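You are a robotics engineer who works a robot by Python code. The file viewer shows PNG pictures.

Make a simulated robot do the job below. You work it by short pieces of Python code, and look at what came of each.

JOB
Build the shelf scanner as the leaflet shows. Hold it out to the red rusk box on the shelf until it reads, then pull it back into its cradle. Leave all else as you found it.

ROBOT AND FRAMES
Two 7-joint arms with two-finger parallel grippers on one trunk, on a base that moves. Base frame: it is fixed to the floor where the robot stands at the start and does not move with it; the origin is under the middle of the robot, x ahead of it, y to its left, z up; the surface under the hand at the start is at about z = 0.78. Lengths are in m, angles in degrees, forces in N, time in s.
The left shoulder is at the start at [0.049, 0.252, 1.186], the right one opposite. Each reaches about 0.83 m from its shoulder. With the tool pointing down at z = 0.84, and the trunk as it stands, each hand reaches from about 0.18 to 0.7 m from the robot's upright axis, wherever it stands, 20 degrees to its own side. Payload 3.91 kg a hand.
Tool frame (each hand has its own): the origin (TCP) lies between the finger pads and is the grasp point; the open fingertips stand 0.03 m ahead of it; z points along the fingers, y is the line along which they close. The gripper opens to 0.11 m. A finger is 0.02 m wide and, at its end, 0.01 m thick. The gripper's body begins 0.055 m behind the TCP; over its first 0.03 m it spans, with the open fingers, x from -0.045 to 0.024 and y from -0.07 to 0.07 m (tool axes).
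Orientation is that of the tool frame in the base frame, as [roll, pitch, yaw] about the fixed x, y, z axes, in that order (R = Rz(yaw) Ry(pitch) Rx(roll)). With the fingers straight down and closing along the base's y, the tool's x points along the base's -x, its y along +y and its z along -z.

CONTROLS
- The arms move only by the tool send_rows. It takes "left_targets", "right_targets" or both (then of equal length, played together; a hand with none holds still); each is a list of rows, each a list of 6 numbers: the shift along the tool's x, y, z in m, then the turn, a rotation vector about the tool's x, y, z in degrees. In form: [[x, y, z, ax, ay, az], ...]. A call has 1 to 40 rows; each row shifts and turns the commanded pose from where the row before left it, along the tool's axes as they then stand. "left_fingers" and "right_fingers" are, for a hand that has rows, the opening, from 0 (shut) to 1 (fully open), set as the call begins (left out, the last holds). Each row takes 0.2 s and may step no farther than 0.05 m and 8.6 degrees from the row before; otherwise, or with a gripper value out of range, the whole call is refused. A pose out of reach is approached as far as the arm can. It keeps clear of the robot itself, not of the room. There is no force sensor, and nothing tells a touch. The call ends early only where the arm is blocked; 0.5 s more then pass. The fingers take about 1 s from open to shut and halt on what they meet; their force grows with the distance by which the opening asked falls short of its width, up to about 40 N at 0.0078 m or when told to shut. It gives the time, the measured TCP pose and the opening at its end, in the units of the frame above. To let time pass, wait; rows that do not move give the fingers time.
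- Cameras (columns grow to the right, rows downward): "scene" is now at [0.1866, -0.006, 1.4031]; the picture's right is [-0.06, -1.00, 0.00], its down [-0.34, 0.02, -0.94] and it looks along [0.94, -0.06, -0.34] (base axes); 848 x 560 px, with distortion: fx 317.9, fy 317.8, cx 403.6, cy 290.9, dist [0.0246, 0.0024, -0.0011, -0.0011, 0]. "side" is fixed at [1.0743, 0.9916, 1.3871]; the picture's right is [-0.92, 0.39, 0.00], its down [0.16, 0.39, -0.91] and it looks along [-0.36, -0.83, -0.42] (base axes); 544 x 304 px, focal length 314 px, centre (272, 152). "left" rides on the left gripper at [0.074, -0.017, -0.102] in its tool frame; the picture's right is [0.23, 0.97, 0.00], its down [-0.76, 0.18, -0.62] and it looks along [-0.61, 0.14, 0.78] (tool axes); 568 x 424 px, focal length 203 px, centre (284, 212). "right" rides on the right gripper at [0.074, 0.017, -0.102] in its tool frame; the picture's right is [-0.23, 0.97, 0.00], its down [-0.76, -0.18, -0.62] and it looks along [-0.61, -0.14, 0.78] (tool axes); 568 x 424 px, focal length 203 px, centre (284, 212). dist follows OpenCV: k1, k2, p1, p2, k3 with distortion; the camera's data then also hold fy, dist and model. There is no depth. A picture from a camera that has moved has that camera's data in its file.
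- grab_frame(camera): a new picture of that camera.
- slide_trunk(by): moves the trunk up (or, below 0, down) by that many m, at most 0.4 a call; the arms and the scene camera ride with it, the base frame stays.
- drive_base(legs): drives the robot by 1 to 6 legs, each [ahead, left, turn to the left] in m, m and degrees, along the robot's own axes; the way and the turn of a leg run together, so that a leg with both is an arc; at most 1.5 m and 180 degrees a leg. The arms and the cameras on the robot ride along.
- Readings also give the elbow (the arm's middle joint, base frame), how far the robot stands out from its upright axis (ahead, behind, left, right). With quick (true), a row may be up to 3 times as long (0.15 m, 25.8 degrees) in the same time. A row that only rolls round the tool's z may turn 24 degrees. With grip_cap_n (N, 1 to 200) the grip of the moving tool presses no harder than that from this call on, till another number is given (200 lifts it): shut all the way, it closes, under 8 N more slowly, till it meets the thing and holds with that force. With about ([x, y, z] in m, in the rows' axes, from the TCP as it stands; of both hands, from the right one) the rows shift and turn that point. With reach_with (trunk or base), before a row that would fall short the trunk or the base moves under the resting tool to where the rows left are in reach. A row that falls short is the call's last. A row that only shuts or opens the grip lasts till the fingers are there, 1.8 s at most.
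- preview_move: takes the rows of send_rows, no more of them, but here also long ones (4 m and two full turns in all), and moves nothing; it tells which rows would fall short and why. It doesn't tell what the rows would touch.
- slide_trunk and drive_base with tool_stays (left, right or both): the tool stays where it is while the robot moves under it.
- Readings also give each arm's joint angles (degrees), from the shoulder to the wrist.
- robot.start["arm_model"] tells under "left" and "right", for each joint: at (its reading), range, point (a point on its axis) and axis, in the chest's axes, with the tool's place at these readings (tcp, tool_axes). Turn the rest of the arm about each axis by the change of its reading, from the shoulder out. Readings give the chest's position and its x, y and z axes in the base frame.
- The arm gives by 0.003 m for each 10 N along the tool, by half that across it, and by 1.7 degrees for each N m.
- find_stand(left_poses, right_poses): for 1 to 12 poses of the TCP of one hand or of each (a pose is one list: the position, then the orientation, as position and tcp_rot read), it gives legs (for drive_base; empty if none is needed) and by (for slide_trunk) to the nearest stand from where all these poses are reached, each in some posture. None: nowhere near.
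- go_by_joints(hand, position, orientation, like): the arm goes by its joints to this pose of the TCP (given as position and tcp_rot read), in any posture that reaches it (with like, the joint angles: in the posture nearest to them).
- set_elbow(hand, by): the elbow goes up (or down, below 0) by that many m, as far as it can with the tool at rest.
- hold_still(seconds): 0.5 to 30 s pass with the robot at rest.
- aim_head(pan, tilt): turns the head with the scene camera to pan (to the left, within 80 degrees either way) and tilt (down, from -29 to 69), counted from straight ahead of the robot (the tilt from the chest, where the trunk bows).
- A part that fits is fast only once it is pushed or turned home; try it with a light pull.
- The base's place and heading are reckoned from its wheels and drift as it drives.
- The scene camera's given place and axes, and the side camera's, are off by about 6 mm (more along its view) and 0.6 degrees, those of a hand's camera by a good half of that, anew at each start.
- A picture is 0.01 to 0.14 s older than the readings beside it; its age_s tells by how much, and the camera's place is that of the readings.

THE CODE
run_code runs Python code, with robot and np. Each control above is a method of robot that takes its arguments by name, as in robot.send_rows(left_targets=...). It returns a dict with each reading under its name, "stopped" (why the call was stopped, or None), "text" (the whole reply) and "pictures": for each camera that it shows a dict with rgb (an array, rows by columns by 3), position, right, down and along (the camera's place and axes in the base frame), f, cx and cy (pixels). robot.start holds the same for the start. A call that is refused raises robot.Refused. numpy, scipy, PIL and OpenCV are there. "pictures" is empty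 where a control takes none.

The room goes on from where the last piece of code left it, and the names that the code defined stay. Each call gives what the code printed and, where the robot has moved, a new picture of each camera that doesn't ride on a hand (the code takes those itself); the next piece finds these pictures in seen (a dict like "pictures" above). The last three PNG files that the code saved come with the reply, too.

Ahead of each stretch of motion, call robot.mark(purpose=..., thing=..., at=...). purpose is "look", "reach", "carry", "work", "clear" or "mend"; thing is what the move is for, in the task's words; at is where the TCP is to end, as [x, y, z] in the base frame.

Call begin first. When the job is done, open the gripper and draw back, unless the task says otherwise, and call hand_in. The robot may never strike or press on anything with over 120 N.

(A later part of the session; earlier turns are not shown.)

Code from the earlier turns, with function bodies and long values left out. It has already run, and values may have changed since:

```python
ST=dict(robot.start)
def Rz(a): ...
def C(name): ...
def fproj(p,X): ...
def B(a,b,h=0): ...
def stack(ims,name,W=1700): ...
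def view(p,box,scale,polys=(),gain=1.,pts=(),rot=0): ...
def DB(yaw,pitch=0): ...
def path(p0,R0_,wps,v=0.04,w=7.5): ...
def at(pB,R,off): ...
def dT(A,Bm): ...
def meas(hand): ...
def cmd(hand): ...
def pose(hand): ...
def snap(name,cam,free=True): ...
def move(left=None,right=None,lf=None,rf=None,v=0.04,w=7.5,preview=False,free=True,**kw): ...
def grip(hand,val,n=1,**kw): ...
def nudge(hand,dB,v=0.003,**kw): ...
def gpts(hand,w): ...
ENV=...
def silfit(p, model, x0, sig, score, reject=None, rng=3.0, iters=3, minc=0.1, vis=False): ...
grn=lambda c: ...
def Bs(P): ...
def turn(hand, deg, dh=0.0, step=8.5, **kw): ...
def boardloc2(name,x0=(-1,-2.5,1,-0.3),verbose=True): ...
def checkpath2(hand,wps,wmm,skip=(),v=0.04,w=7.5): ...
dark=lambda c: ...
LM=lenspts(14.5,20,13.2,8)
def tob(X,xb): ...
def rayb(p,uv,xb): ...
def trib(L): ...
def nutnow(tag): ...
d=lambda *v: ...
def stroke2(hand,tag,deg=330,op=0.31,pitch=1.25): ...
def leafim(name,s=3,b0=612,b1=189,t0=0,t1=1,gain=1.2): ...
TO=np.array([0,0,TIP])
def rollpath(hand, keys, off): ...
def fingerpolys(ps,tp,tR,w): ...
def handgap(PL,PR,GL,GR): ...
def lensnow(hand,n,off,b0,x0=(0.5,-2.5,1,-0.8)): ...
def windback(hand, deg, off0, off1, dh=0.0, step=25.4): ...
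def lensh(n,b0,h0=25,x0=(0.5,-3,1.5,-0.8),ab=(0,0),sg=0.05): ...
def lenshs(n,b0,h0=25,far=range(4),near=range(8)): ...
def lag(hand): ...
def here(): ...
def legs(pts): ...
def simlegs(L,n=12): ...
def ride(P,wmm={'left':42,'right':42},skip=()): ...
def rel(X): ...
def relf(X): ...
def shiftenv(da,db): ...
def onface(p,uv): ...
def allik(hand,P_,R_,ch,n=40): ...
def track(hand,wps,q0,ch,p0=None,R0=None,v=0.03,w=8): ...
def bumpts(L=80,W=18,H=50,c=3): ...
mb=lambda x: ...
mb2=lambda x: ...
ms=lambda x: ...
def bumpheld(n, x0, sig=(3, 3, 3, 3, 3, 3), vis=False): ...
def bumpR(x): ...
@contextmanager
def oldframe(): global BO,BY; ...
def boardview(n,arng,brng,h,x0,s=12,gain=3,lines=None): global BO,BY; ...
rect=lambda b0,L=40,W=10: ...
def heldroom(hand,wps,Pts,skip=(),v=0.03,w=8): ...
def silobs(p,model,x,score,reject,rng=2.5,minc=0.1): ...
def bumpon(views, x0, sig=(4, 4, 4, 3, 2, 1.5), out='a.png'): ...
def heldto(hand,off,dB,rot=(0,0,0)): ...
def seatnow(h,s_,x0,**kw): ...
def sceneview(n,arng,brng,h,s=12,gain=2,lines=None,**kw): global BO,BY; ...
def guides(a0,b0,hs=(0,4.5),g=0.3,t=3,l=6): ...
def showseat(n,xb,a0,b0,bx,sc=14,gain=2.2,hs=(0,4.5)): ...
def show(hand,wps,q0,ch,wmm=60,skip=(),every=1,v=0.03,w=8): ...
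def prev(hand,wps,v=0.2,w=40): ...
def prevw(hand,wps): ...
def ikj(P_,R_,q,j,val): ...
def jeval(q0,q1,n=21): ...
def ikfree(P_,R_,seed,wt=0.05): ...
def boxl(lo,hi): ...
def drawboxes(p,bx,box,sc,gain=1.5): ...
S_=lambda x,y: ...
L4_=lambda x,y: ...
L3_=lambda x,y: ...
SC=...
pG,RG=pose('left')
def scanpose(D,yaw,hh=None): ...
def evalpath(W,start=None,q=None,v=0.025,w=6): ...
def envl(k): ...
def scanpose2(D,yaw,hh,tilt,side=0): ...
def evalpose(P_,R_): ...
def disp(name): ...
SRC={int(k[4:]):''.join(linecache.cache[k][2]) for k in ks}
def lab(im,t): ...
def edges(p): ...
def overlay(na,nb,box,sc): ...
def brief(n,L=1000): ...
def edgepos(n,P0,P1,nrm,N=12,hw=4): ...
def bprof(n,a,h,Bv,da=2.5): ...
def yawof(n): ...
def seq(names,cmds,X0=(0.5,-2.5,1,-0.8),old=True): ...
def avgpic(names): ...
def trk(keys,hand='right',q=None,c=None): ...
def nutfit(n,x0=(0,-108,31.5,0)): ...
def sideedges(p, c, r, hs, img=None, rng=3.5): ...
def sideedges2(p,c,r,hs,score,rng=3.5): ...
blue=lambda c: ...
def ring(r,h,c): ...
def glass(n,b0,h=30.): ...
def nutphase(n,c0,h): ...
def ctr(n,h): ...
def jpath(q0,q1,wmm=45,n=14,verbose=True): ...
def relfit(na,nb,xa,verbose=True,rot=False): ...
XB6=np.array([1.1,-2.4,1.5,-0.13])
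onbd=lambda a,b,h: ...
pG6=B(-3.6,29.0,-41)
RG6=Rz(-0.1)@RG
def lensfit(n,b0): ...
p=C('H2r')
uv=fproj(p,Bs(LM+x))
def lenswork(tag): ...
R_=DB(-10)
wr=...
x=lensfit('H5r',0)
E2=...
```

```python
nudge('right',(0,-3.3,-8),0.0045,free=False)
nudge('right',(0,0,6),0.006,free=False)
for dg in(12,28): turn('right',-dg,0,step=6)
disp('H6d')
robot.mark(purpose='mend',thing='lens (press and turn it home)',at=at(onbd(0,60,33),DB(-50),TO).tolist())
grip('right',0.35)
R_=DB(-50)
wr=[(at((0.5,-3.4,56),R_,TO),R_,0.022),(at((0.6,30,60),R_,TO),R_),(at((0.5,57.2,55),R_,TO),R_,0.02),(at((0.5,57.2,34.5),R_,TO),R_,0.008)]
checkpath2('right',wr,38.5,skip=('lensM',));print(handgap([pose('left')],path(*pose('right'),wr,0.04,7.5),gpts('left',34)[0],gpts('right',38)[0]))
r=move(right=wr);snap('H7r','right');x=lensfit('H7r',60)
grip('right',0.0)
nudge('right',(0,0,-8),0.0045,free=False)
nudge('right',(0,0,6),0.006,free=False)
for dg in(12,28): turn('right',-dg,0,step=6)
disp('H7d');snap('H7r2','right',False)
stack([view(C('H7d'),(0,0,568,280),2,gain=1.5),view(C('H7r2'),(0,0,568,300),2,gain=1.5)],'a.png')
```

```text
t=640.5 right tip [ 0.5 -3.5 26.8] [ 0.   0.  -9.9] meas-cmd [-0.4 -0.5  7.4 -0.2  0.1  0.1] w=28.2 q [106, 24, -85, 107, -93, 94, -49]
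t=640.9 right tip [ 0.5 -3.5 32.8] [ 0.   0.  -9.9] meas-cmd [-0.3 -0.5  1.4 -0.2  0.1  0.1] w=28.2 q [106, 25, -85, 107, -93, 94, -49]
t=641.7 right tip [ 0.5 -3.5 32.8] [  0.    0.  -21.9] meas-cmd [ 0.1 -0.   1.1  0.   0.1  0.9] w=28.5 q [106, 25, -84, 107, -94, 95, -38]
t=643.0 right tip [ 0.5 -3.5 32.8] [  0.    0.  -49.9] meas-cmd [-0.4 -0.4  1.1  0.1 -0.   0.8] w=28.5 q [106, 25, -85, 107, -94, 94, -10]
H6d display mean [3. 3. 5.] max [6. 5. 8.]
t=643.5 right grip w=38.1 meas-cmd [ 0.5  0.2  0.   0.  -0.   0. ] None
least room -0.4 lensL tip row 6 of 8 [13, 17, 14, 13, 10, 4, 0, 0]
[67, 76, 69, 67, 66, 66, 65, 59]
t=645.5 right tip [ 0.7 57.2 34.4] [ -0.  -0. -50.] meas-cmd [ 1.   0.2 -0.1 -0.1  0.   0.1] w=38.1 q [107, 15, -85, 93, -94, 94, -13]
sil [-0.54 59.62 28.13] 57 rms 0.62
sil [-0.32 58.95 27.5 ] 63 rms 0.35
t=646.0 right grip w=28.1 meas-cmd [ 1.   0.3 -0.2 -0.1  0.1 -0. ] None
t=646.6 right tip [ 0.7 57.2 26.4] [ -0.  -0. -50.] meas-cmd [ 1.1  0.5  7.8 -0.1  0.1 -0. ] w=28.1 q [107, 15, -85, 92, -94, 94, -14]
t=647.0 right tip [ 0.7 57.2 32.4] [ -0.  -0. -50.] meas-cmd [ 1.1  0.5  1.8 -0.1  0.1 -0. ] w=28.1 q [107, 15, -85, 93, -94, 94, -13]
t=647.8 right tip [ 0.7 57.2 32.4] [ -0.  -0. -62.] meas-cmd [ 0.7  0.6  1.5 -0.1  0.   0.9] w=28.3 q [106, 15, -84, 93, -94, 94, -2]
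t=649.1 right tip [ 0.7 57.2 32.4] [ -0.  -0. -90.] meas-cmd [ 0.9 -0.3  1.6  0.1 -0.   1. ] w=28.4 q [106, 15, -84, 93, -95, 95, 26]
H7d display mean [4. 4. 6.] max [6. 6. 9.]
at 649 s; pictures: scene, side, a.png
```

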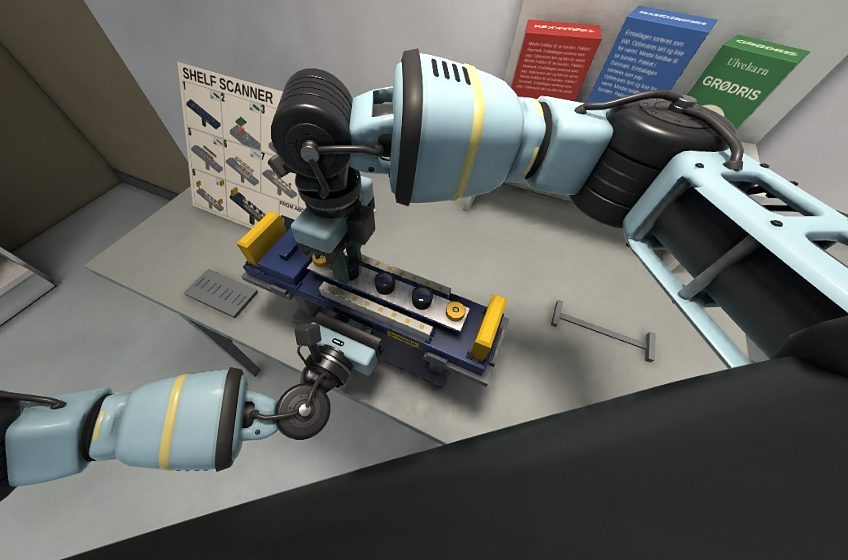

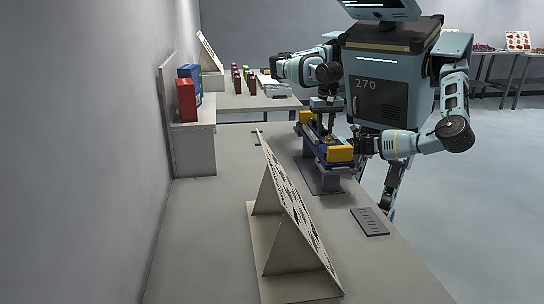

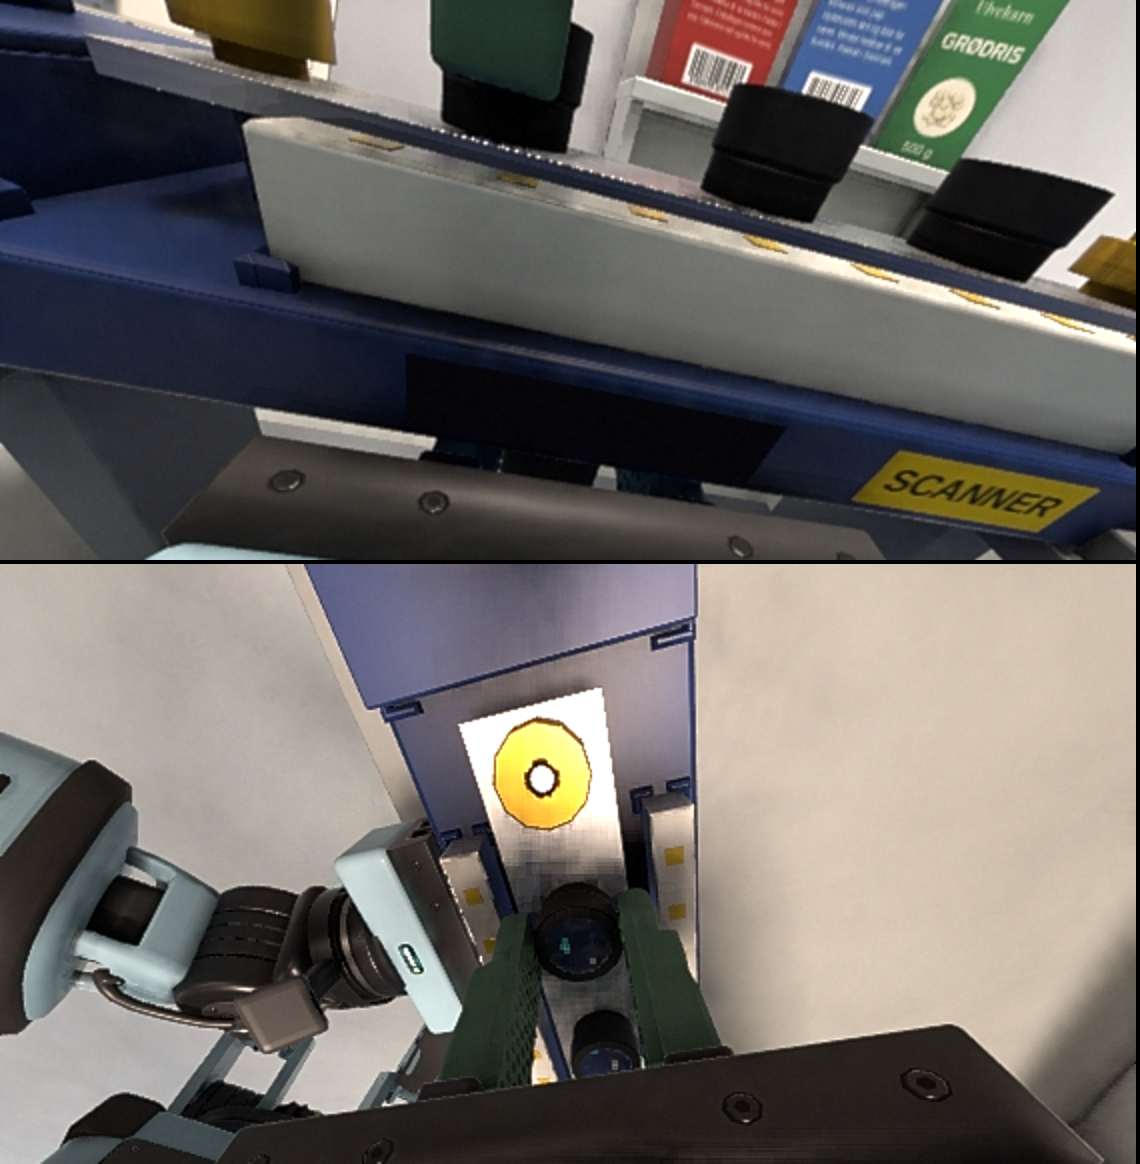

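View /workdir/runs/start0/zoom1.png

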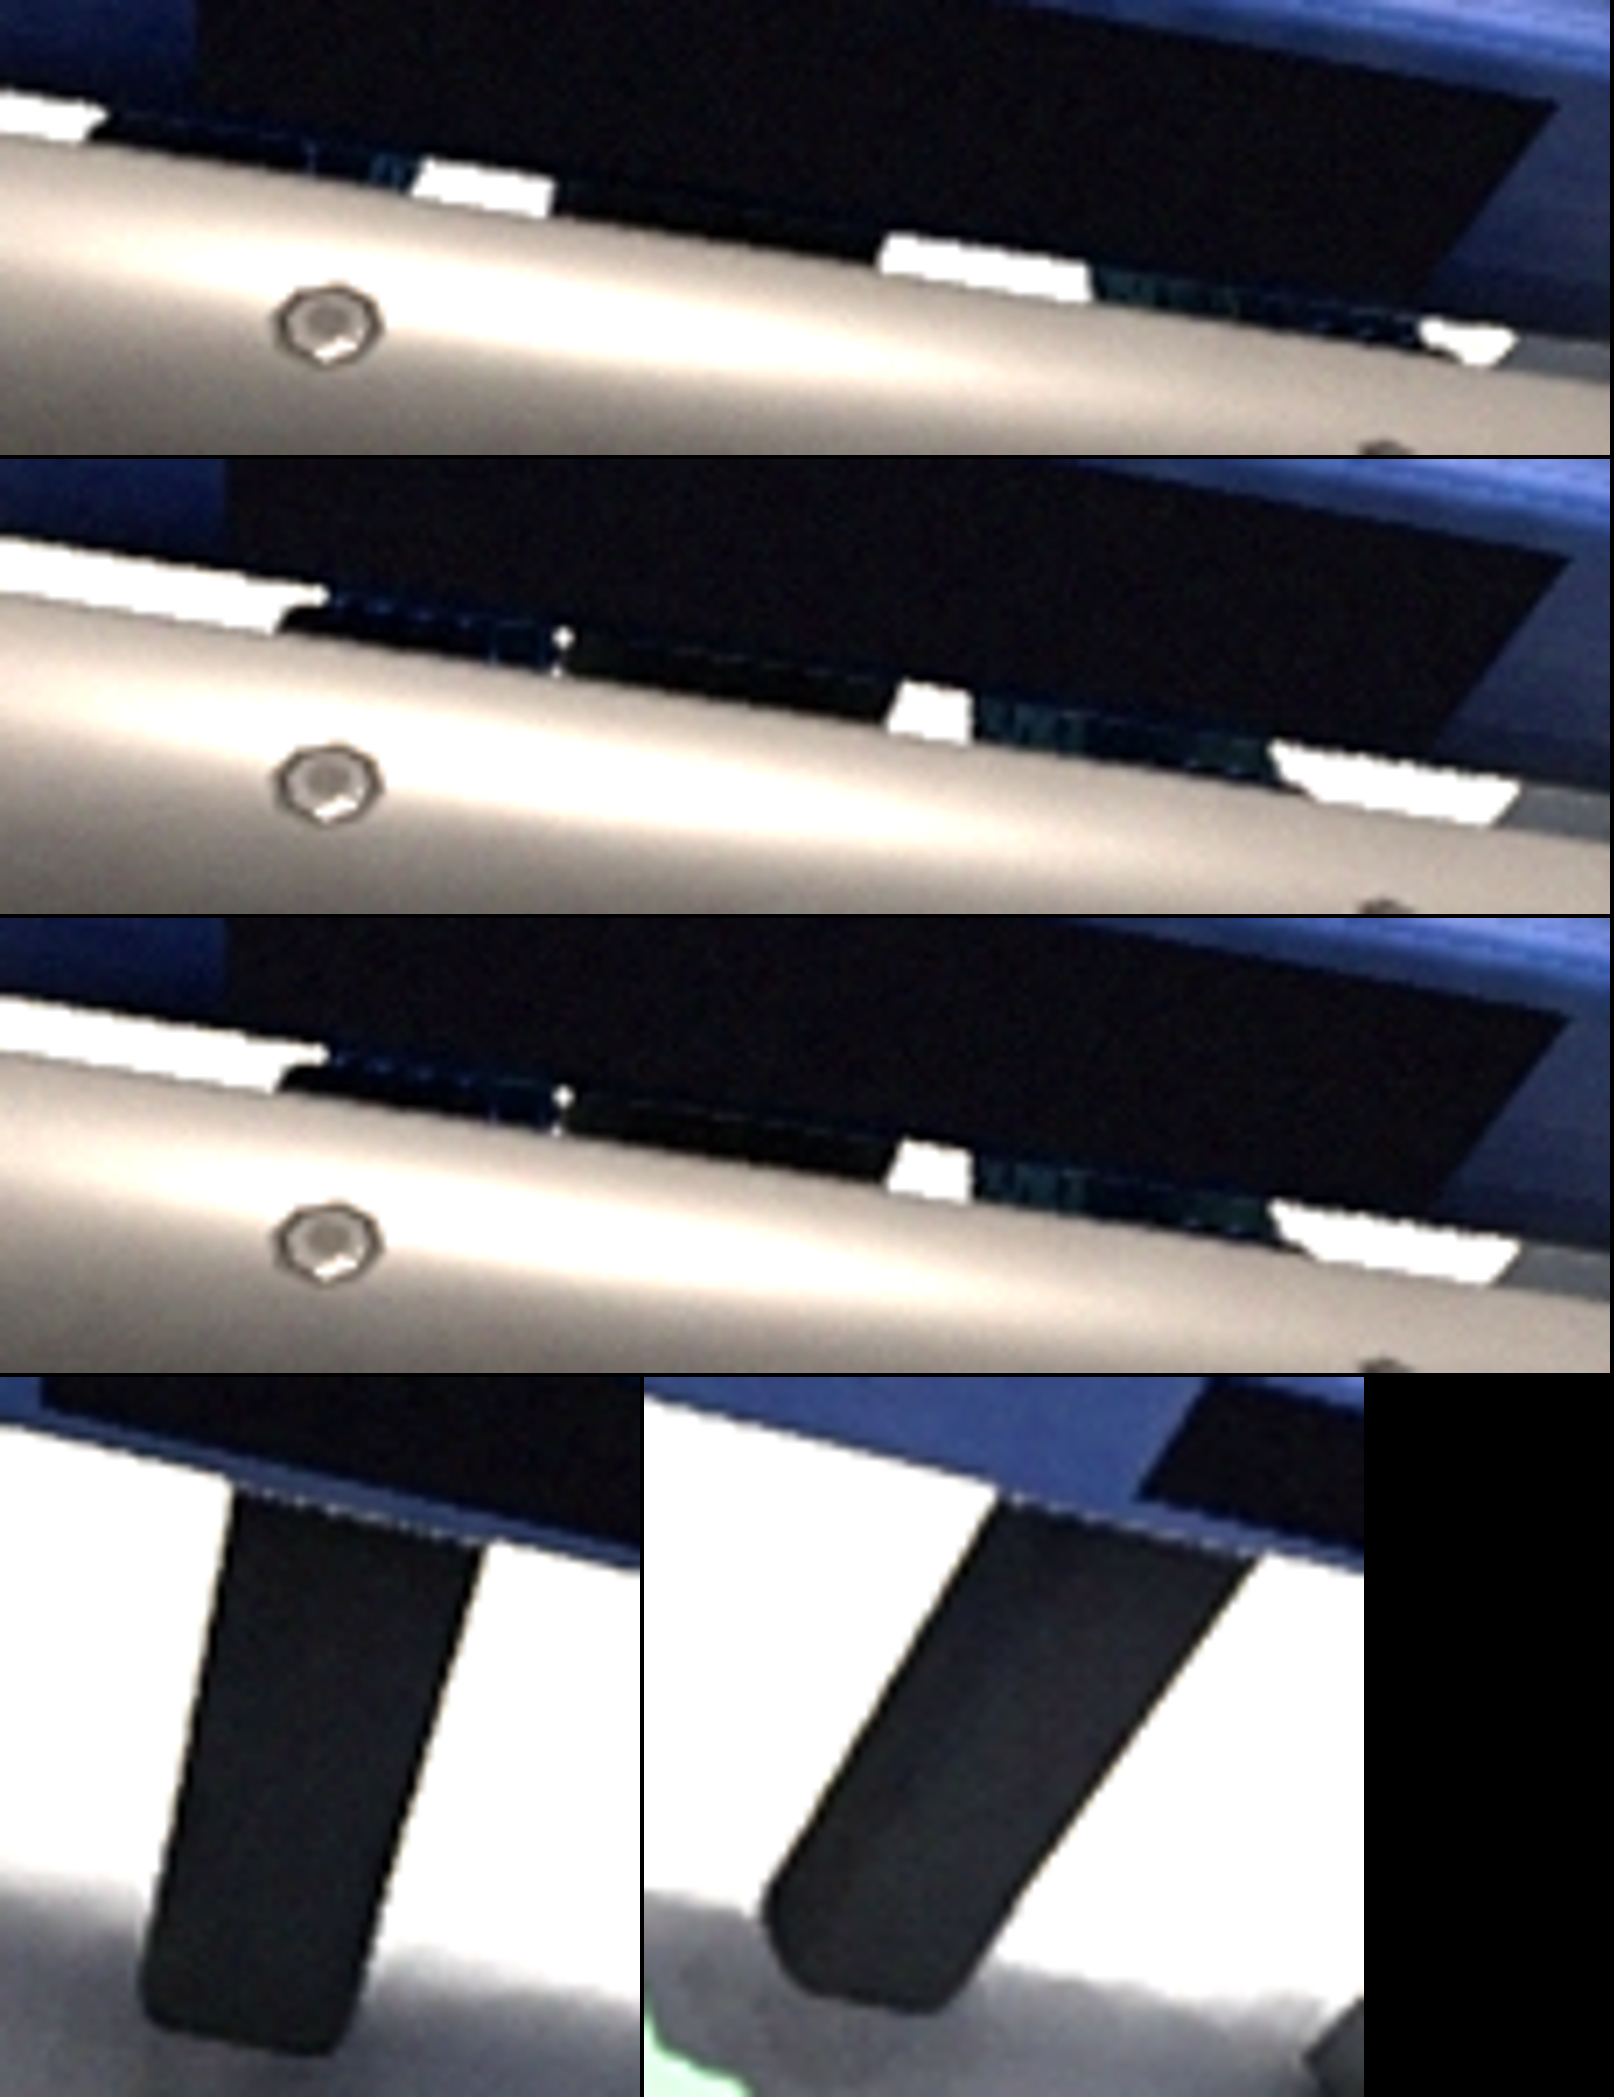

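View /workdir/runs/start0/z1.png

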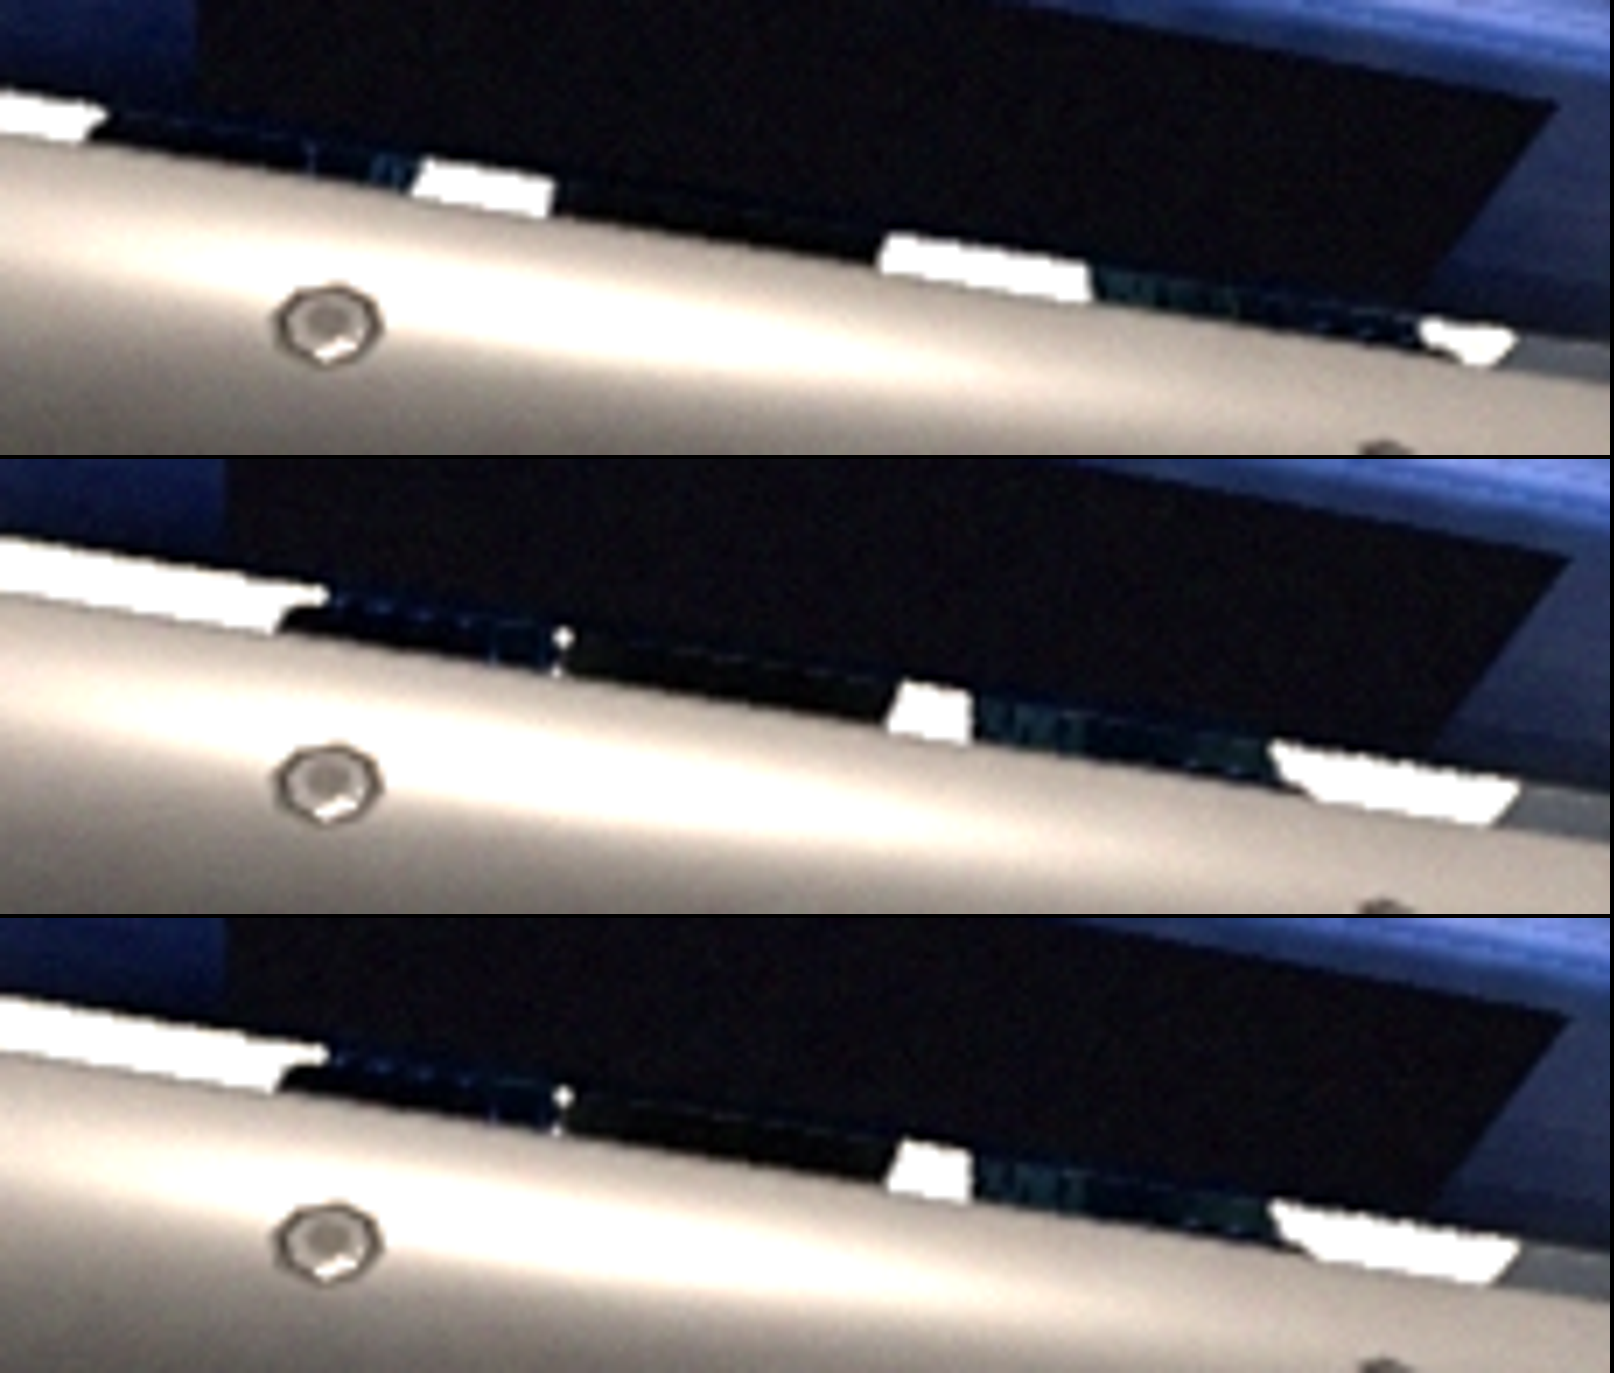

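View /workdir/runs/start0/z2.png

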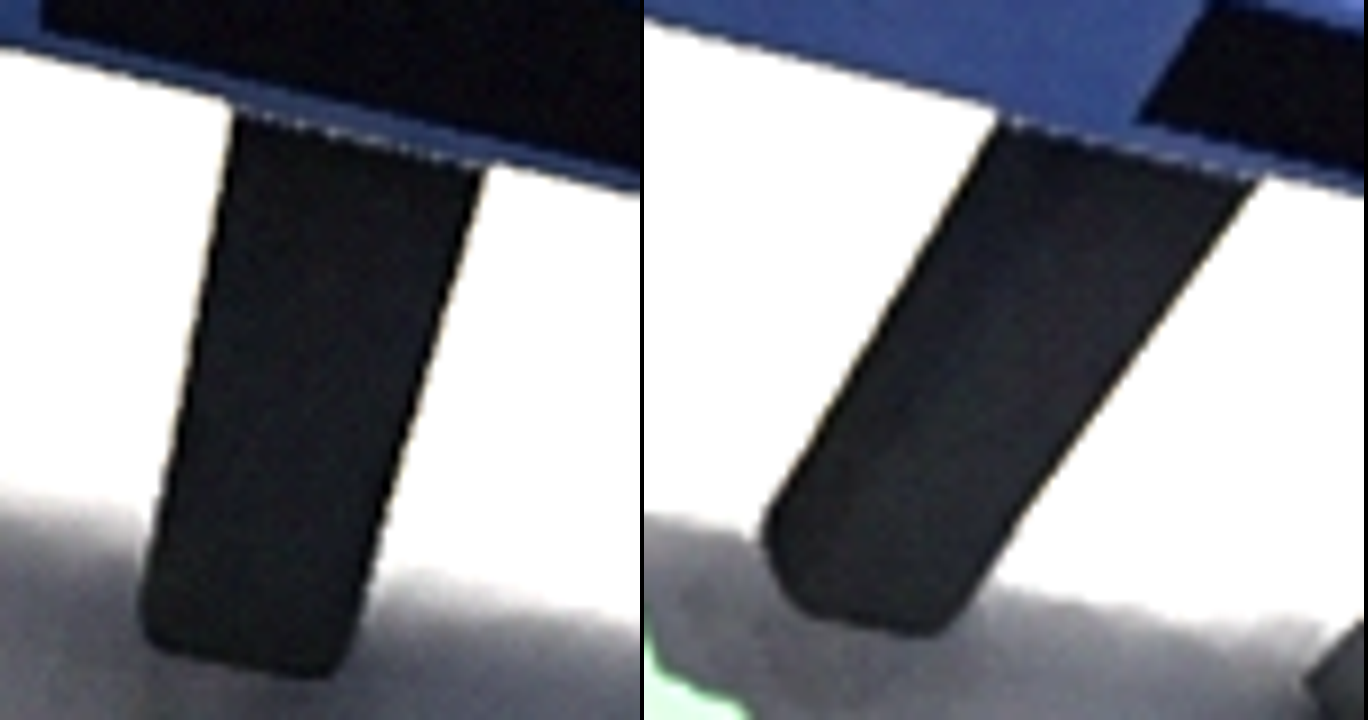

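```python
import inspect
G=globals()
print([ (k,len(v)) for k,v in G.items() if isinstance(v,dict) and not k.startswith('__')])
print(len(SRC), type(SRC))
def srcof(name):
    keys=sorted(SRC.keys()) if isinstance(SRC,dict) else range(len(SRC))
    out=None
    for n in keys:
        s=SRC[n]
        if not isinstance(s,str): continue
        i=s.rfind('def '+name+'(')
        if i>=0:
            L=s[i:].split('\n'); o=[L[0]]
            for l in L[1:]:
                if l.strip()=='' or l[0] in ' \t': o.append(l)
                else: break
            out=(n,'\n'.join(o))
    return out
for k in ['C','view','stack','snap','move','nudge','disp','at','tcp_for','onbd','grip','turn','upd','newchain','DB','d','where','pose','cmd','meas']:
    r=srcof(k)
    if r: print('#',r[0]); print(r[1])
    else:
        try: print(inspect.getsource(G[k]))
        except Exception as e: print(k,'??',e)
```

```text
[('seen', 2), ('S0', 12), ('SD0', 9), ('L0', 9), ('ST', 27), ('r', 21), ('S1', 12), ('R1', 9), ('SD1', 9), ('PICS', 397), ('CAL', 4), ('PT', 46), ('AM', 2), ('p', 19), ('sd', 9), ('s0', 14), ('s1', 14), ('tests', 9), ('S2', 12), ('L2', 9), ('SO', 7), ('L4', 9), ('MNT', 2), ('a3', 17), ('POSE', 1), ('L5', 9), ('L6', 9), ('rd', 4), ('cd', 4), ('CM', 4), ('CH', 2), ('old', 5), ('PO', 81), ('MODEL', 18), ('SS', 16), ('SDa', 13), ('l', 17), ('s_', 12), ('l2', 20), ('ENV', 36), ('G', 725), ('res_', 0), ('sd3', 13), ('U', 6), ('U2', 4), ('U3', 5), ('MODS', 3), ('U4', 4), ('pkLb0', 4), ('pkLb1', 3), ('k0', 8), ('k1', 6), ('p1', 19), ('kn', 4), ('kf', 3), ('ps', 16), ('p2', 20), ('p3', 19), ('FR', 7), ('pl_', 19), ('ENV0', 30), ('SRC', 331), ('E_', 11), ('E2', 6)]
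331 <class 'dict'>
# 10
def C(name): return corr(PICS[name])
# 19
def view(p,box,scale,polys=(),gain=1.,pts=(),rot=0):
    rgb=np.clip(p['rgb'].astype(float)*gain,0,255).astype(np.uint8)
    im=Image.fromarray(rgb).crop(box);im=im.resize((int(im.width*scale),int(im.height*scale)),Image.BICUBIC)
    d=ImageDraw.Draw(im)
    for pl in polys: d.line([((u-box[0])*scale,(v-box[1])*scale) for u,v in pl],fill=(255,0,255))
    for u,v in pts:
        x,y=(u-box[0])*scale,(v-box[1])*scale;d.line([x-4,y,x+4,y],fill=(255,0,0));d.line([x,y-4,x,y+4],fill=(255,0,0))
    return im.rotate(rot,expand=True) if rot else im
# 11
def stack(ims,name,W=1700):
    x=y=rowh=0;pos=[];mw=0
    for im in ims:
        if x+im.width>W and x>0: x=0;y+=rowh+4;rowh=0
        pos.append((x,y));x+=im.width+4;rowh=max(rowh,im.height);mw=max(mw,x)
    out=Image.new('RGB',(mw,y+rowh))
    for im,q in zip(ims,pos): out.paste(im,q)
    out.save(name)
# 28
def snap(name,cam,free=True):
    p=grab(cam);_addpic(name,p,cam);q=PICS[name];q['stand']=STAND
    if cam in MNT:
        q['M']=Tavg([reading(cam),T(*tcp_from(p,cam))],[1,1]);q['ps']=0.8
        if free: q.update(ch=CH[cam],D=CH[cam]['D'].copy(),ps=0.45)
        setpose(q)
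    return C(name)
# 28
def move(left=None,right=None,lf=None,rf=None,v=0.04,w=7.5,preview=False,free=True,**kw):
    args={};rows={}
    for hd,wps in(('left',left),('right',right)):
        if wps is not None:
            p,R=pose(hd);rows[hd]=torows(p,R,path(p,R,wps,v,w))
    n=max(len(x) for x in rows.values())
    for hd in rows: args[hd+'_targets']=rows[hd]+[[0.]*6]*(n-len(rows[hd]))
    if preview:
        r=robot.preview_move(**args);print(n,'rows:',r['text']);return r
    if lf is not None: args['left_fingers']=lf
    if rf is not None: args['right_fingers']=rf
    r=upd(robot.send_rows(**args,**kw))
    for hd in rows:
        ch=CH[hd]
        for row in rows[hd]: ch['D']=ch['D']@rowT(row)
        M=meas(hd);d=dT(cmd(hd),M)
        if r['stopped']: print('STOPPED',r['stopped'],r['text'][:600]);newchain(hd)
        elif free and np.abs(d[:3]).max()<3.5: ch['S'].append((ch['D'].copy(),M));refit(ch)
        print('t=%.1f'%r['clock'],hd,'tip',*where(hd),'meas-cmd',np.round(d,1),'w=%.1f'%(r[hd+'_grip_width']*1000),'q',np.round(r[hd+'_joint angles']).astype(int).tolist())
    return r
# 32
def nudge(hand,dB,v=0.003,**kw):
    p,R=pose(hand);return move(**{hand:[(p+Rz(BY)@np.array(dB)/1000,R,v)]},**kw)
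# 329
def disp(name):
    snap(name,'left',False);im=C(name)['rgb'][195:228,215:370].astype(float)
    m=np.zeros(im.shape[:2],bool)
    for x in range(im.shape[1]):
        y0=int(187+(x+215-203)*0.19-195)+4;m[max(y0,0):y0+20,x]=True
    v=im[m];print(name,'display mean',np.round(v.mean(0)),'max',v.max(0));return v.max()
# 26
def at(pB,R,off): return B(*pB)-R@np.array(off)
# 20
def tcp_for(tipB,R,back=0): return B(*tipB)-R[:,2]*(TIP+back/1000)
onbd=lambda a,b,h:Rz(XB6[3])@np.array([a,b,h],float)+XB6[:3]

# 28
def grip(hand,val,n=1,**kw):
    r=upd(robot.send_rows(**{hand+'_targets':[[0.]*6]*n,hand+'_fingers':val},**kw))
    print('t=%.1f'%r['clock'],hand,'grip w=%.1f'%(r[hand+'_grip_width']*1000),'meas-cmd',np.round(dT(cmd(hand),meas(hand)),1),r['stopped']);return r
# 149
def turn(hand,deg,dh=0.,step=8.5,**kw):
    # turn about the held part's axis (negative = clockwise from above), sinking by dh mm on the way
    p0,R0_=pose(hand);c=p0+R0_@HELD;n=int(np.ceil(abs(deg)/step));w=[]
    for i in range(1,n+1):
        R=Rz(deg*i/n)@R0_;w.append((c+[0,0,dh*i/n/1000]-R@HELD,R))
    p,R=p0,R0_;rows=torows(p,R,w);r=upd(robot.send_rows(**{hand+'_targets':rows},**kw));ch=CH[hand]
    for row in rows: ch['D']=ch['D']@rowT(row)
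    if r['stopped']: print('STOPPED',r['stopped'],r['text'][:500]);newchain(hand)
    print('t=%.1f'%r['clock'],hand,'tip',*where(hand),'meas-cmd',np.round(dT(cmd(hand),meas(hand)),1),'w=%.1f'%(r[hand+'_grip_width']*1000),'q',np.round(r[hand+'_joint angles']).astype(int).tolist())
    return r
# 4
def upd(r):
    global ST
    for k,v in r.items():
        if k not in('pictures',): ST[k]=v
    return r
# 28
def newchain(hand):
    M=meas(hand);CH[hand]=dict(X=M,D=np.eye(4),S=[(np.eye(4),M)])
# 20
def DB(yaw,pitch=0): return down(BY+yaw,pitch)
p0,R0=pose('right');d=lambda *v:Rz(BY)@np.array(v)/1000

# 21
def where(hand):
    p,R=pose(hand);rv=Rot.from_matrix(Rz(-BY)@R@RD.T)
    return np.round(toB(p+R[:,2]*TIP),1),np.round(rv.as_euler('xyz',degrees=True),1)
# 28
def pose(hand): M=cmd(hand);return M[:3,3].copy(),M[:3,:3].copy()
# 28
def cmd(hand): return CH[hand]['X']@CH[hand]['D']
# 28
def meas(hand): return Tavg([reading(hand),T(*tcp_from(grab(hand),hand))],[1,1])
at 649 s; pictures: none, as the robot has not moved
```

```python
ims=[view(C(n),(0,0,568,424),1.0) for n in ['L1','L2','L3','Lf1','Le0','Le1','Lb0','Lu0','F8l']]
stack(ims,'a.png',1720)
for n in [6,7,8,9,212,213,244,248,251,252,262,275]:
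    s=SRC.get(n,'')
    for l in s.split('\n'):
        if 'leaf' in l.lower() or 'rect' in l.lower(): print(n,l[:260])
```

```text
212 def leafim(name,s=3,b0=612,b1=189,t0=0,t1=1,gain=1.2):
213 leafim('L3',4,gain=1.3).save('a.png');leafim('L13',4,gain=1.3).save('b.png');leafim('S0',4).save('c.png')
244 print('leaflet corner',np.round(onb(p,(683,308),189)))
244 print(inspect.getsource(chest_at));print(ENV['leaflet'])
248 for nm,uv,z in(('front-left corner',(468,381.5),zt),('back-left corner',(356,216.5),zt),('front-right',(817.5,231),zt),('leaflet bl',(440,292),zt),('leaflet br',(565,253),zt),('leg foot',(439,476),0),('back leg foot',(382,356),0),('wall floor',(214,404),0),('l
251 print('leaflet base corner',np.round(toB(onz(p,(223,74),zt))),'top corner',np.round(toB(onz(p,(113,36),B(0,0,115)[2]))),'table edge',np.round(toB(onz(p,(280,55),zt))),'wall',np.round(toB(onz(p,(100,166),zt))))
251 for nm,uv,z in(('leaflet bl',(405,418),zt),('leaflet br',(536.5,313),zt),('base corner',(347.5,352),zt),('leaflet tl',(342.5,267),B(0,0,115)[2]),('leaflet tr',(511.5,186.5),B(0,0,115)[2]),('back-left corner',(266,300),zt)):
252 ENV['leafback']=(np.array([285,423,-100.]),np.array([35,212,48.]),np.eye(3))
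262 ENV.clear();ENV.update(ENV0);ENV.pop('leafback',None)
262 for k in('cradleL','cradleR','pillarL','pillarR','base','leaflet','shelf','shelfL','shelfR','wall','lipL','bump2','stand','table2'):
275 print(np.round(toB(onz(ps,(245.3,115.2),B(0,0,115)[2]))),np.round(toB(onz(ps,(297.3,214.7),B(0,0,HT)[2]))),ENV['leaflet'])
at 649 s; pictures: a.png
```

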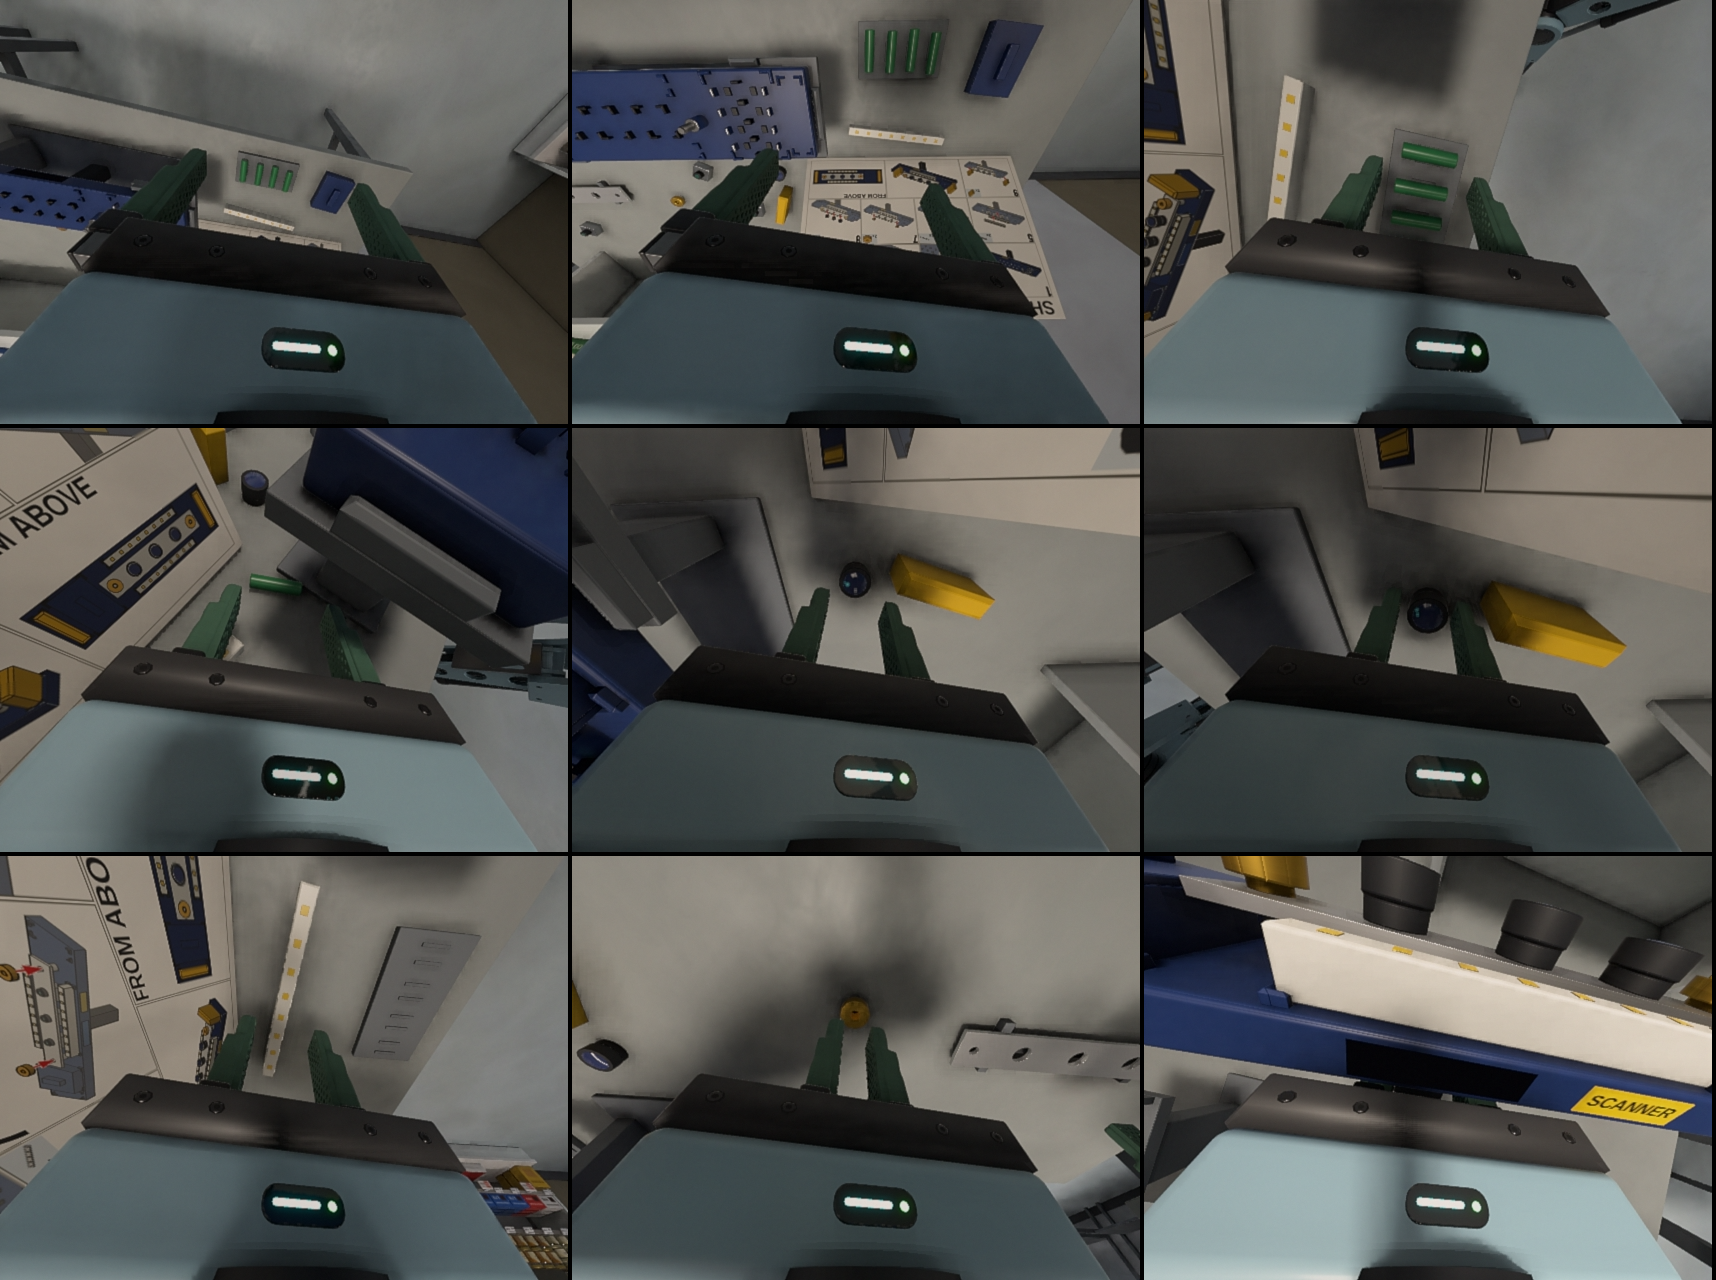

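```python
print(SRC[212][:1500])
snap('J0','scene')
view(C('J0'),(0,0,848,560),2,gain=1.2).save('a.png')
leafim('S1',4,gain=1.3).save('b.png')
```

```text
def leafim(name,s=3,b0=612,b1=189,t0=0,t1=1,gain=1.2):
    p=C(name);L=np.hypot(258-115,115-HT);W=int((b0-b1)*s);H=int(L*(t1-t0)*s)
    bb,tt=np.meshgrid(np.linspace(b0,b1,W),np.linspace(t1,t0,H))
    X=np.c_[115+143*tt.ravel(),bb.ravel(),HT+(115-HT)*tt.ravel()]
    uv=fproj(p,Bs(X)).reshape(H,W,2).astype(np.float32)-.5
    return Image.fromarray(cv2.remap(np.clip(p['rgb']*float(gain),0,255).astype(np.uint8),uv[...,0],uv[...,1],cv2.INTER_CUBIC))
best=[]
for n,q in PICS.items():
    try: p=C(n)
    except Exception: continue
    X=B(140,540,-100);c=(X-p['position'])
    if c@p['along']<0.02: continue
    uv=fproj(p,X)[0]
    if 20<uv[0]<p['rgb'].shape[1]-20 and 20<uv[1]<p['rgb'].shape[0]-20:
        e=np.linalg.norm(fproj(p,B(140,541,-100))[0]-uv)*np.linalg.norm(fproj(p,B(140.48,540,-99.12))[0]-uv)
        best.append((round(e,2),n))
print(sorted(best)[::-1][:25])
at 649 s; pictures: a.png, b.png
```

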